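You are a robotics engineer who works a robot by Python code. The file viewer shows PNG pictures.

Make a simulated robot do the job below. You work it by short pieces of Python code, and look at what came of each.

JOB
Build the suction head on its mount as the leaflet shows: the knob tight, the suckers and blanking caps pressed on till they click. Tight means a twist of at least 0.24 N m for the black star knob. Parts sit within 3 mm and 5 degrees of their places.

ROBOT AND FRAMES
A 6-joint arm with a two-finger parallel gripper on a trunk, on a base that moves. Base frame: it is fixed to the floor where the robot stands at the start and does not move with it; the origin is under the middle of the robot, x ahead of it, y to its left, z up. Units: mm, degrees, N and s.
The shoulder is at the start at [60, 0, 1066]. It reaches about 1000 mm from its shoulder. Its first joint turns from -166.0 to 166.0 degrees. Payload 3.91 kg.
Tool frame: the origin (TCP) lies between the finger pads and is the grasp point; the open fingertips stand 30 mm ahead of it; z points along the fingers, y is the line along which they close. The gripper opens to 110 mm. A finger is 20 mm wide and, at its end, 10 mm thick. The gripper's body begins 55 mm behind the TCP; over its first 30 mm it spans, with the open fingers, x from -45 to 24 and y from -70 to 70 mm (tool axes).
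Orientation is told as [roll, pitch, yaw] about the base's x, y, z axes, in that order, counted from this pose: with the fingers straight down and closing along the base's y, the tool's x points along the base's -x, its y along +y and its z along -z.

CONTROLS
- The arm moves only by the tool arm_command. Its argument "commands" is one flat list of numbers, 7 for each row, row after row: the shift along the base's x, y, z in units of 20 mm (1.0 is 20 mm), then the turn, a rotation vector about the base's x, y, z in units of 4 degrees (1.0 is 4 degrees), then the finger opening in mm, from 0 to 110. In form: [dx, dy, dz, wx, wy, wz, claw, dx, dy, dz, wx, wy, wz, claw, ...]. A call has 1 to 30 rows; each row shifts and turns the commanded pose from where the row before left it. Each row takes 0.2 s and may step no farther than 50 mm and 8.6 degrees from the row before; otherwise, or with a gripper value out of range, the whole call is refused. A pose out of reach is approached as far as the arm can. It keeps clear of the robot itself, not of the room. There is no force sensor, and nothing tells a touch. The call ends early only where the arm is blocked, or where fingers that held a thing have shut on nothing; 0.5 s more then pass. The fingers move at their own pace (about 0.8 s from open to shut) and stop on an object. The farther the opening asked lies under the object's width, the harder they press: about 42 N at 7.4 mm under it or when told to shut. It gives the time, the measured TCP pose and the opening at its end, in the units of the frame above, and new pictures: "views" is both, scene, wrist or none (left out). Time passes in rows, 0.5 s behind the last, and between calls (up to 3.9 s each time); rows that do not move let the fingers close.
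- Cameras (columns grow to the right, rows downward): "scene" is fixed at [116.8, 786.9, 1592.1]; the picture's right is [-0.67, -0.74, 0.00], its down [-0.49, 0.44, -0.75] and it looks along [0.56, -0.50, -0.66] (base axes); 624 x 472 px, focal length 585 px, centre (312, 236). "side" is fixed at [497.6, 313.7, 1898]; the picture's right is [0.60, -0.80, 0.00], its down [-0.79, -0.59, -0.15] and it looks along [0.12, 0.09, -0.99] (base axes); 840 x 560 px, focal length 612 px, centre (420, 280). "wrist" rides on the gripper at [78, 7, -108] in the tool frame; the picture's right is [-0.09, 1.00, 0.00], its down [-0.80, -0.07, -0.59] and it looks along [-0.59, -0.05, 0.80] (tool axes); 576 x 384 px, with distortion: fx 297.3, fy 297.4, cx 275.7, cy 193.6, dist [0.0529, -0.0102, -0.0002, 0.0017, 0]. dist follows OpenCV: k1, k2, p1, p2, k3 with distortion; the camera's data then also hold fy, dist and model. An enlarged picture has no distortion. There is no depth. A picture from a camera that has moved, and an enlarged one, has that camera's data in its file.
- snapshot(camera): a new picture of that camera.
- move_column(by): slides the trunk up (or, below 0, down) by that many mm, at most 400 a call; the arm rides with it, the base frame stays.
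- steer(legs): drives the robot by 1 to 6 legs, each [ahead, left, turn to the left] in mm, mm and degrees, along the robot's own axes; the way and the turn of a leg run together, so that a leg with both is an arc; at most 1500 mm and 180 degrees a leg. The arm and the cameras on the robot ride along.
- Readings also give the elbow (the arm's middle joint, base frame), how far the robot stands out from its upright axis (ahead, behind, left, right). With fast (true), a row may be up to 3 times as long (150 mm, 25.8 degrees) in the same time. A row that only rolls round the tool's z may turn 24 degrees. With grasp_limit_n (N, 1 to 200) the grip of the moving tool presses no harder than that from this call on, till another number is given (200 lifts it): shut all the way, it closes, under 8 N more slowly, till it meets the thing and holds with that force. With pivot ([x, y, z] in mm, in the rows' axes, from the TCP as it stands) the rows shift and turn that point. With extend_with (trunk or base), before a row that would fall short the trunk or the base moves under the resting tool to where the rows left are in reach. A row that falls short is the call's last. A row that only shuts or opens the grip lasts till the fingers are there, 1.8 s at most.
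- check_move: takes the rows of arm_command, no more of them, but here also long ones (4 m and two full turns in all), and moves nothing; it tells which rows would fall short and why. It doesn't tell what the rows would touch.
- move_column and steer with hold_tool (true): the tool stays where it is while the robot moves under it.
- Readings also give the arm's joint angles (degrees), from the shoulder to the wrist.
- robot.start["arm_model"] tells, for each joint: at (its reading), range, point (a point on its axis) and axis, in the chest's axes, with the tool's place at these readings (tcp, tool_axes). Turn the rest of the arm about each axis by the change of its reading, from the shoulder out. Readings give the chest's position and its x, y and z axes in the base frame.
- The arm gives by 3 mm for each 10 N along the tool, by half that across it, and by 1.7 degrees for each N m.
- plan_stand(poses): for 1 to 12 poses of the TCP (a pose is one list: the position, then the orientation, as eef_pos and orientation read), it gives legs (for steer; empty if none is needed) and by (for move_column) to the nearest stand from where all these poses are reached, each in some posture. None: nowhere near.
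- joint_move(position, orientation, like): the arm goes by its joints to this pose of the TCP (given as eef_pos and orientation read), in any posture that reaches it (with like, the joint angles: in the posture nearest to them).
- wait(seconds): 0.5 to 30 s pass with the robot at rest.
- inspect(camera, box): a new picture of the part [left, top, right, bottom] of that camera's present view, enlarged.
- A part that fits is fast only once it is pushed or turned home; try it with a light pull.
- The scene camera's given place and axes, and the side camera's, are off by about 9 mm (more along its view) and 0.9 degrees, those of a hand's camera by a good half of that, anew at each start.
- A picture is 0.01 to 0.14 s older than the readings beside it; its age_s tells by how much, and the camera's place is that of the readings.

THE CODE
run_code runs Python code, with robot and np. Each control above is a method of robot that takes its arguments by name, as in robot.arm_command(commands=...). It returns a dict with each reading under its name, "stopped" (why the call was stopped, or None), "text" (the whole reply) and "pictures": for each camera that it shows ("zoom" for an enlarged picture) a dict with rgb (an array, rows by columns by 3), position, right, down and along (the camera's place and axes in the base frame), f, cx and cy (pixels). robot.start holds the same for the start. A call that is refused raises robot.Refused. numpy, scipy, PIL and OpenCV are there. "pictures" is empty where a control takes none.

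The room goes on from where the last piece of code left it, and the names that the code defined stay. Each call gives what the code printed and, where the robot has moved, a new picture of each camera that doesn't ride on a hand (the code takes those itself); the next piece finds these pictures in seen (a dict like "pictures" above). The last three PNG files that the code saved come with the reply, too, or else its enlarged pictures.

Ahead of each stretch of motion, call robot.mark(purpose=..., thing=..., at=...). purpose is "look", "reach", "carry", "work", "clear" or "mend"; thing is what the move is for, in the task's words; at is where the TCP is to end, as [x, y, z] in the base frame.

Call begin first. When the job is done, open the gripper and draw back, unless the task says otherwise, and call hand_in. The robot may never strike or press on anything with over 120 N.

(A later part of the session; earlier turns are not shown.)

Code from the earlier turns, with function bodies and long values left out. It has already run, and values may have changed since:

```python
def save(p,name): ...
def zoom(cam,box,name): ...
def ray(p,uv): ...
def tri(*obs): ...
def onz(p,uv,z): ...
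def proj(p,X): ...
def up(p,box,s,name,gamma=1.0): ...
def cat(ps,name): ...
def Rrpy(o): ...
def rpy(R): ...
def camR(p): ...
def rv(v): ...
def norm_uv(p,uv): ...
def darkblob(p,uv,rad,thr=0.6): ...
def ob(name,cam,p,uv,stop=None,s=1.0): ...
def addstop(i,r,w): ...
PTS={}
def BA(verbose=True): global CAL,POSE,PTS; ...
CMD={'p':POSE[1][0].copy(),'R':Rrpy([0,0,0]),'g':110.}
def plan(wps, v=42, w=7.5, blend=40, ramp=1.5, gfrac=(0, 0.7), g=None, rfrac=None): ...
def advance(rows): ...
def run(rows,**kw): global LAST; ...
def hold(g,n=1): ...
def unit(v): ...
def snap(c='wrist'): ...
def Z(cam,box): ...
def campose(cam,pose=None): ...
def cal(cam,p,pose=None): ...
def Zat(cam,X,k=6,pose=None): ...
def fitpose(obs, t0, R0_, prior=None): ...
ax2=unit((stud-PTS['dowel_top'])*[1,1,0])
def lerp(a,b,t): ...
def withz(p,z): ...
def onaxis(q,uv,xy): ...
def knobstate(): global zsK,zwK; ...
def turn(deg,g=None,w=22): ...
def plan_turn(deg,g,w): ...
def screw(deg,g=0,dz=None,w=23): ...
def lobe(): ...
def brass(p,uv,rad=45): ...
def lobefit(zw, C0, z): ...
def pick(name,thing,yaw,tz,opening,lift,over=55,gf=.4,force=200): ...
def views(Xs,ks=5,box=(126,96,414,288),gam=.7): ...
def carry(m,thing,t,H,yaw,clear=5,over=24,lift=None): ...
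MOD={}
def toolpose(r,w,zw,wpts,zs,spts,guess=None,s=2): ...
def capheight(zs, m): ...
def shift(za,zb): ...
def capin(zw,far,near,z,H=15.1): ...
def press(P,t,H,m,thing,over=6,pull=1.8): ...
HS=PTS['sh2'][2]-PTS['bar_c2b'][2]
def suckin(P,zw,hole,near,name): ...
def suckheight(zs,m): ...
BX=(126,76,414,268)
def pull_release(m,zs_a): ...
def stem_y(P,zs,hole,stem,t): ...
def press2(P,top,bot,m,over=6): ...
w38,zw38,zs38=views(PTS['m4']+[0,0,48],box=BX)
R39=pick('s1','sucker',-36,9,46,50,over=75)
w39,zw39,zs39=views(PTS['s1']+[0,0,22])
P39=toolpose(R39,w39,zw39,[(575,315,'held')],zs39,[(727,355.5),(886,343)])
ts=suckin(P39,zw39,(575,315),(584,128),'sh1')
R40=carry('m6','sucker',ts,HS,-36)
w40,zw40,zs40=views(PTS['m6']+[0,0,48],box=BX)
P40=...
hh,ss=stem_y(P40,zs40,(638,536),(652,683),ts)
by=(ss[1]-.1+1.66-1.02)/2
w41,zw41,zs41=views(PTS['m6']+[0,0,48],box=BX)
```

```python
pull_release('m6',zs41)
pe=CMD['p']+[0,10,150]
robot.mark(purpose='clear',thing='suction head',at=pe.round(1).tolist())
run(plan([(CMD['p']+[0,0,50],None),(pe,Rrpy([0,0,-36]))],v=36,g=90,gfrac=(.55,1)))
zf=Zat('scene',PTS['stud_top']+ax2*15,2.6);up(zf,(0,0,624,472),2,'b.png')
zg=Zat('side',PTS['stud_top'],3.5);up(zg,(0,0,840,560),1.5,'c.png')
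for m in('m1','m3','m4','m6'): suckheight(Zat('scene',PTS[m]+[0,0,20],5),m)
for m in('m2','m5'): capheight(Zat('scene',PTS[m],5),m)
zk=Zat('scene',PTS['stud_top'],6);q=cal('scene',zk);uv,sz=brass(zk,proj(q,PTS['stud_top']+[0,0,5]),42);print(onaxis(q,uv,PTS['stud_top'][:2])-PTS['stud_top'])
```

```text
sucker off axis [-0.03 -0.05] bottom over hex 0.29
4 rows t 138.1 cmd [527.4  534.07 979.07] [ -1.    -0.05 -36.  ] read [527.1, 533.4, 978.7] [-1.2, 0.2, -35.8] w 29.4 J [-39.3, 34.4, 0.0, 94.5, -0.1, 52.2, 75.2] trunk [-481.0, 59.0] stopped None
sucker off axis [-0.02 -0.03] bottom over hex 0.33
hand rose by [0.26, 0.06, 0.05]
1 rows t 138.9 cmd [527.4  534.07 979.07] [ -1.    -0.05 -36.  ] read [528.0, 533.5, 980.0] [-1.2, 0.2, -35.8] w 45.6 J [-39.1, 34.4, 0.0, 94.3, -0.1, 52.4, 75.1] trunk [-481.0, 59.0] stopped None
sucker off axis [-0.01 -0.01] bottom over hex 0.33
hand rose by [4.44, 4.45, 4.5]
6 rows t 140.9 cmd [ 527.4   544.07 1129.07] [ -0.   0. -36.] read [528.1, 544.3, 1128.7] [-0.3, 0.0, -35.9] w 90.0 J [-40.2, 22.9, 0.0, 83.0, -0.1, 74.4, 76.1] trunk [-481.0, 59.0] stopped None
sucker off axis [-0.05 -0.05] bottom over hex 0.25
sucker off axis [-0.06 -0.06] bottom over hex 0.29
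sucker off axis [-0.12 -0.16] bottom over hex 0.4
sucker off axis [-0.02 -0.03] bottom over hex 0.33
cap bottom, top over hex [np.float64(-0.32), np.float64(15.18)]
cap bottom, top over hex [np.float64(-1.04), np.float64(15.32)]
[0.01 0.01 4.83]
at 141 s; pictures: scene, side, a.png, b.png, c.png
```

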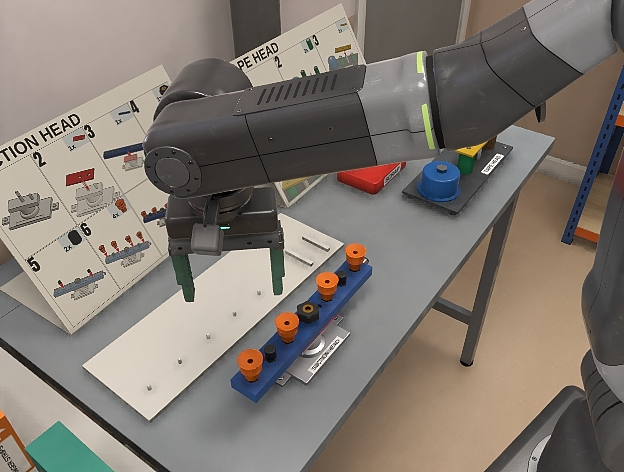

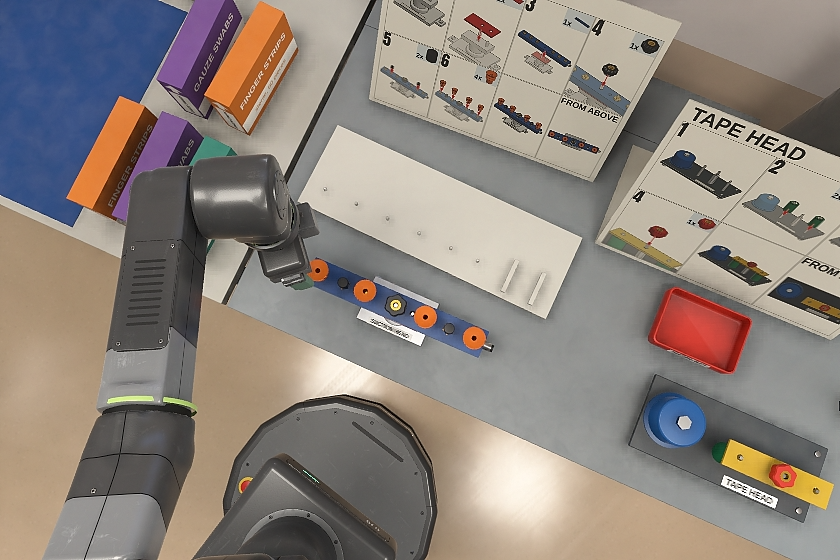

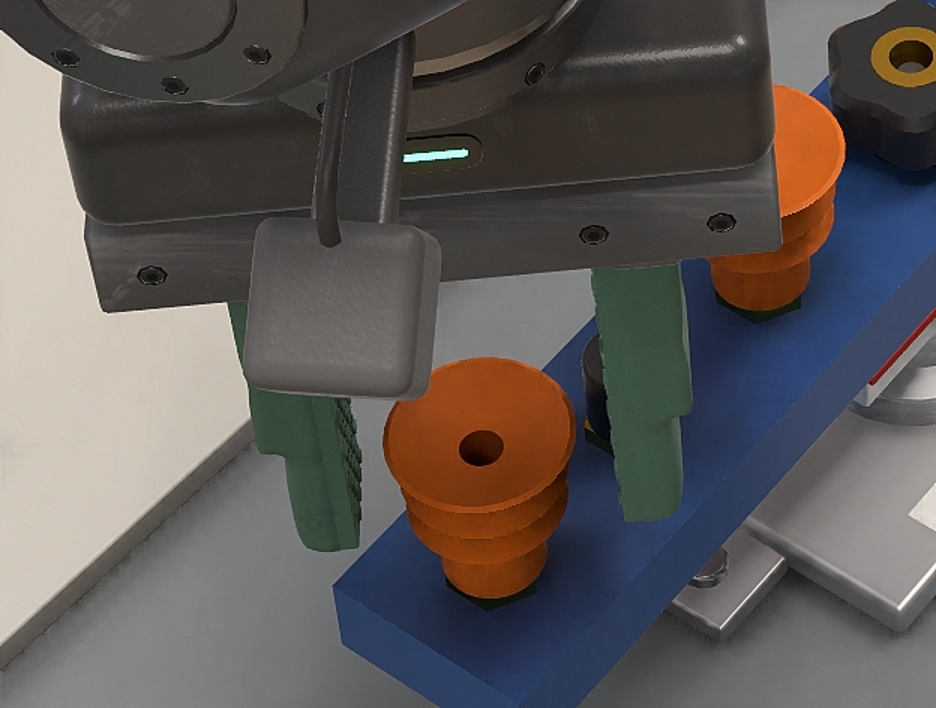

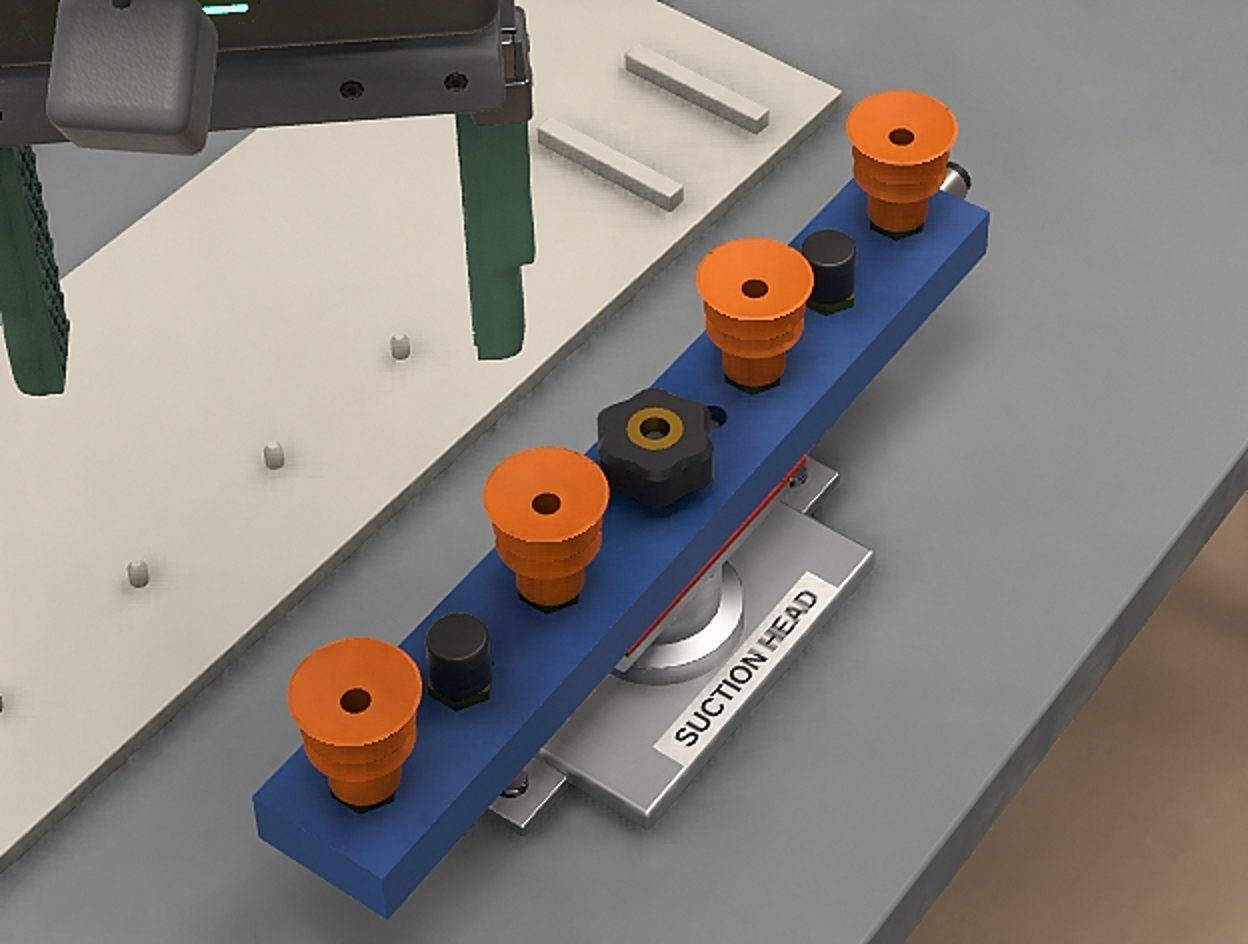

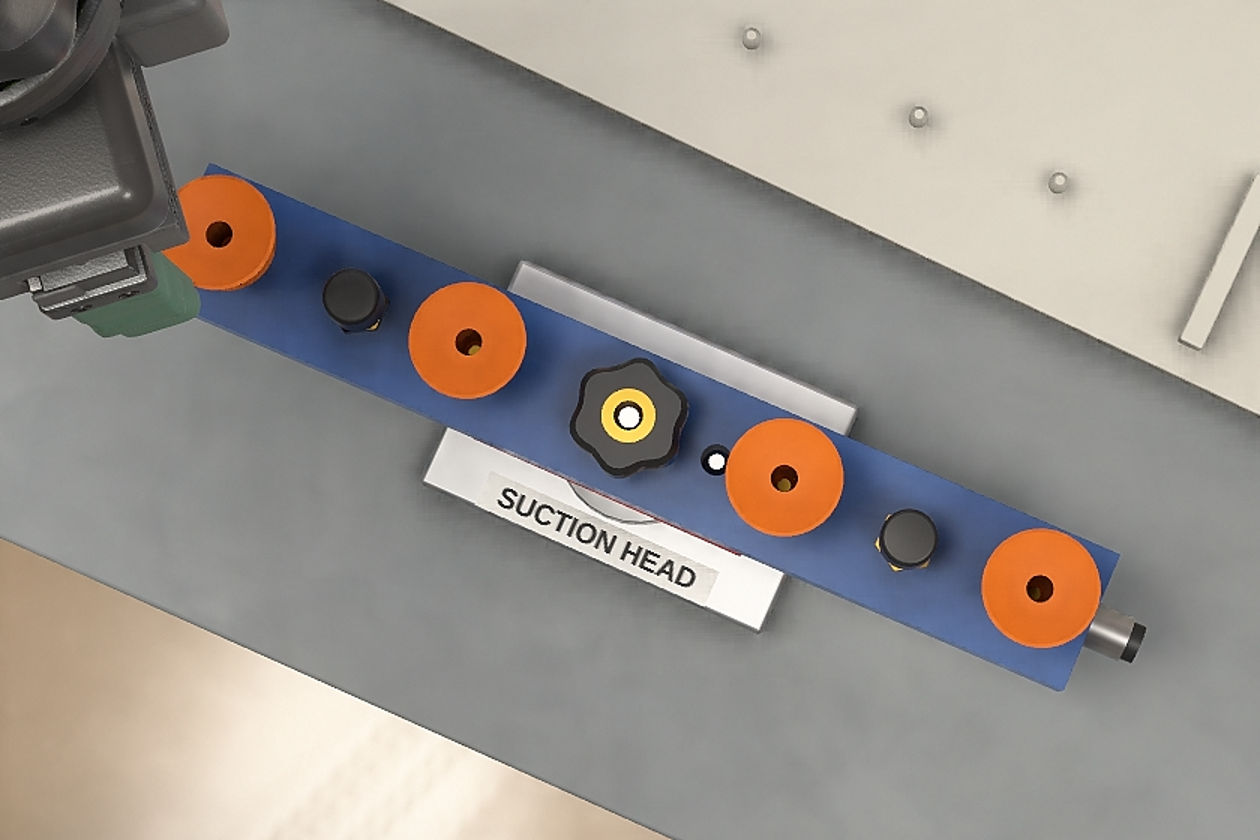

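Request:
hand_in()

```text
Handed in.
```

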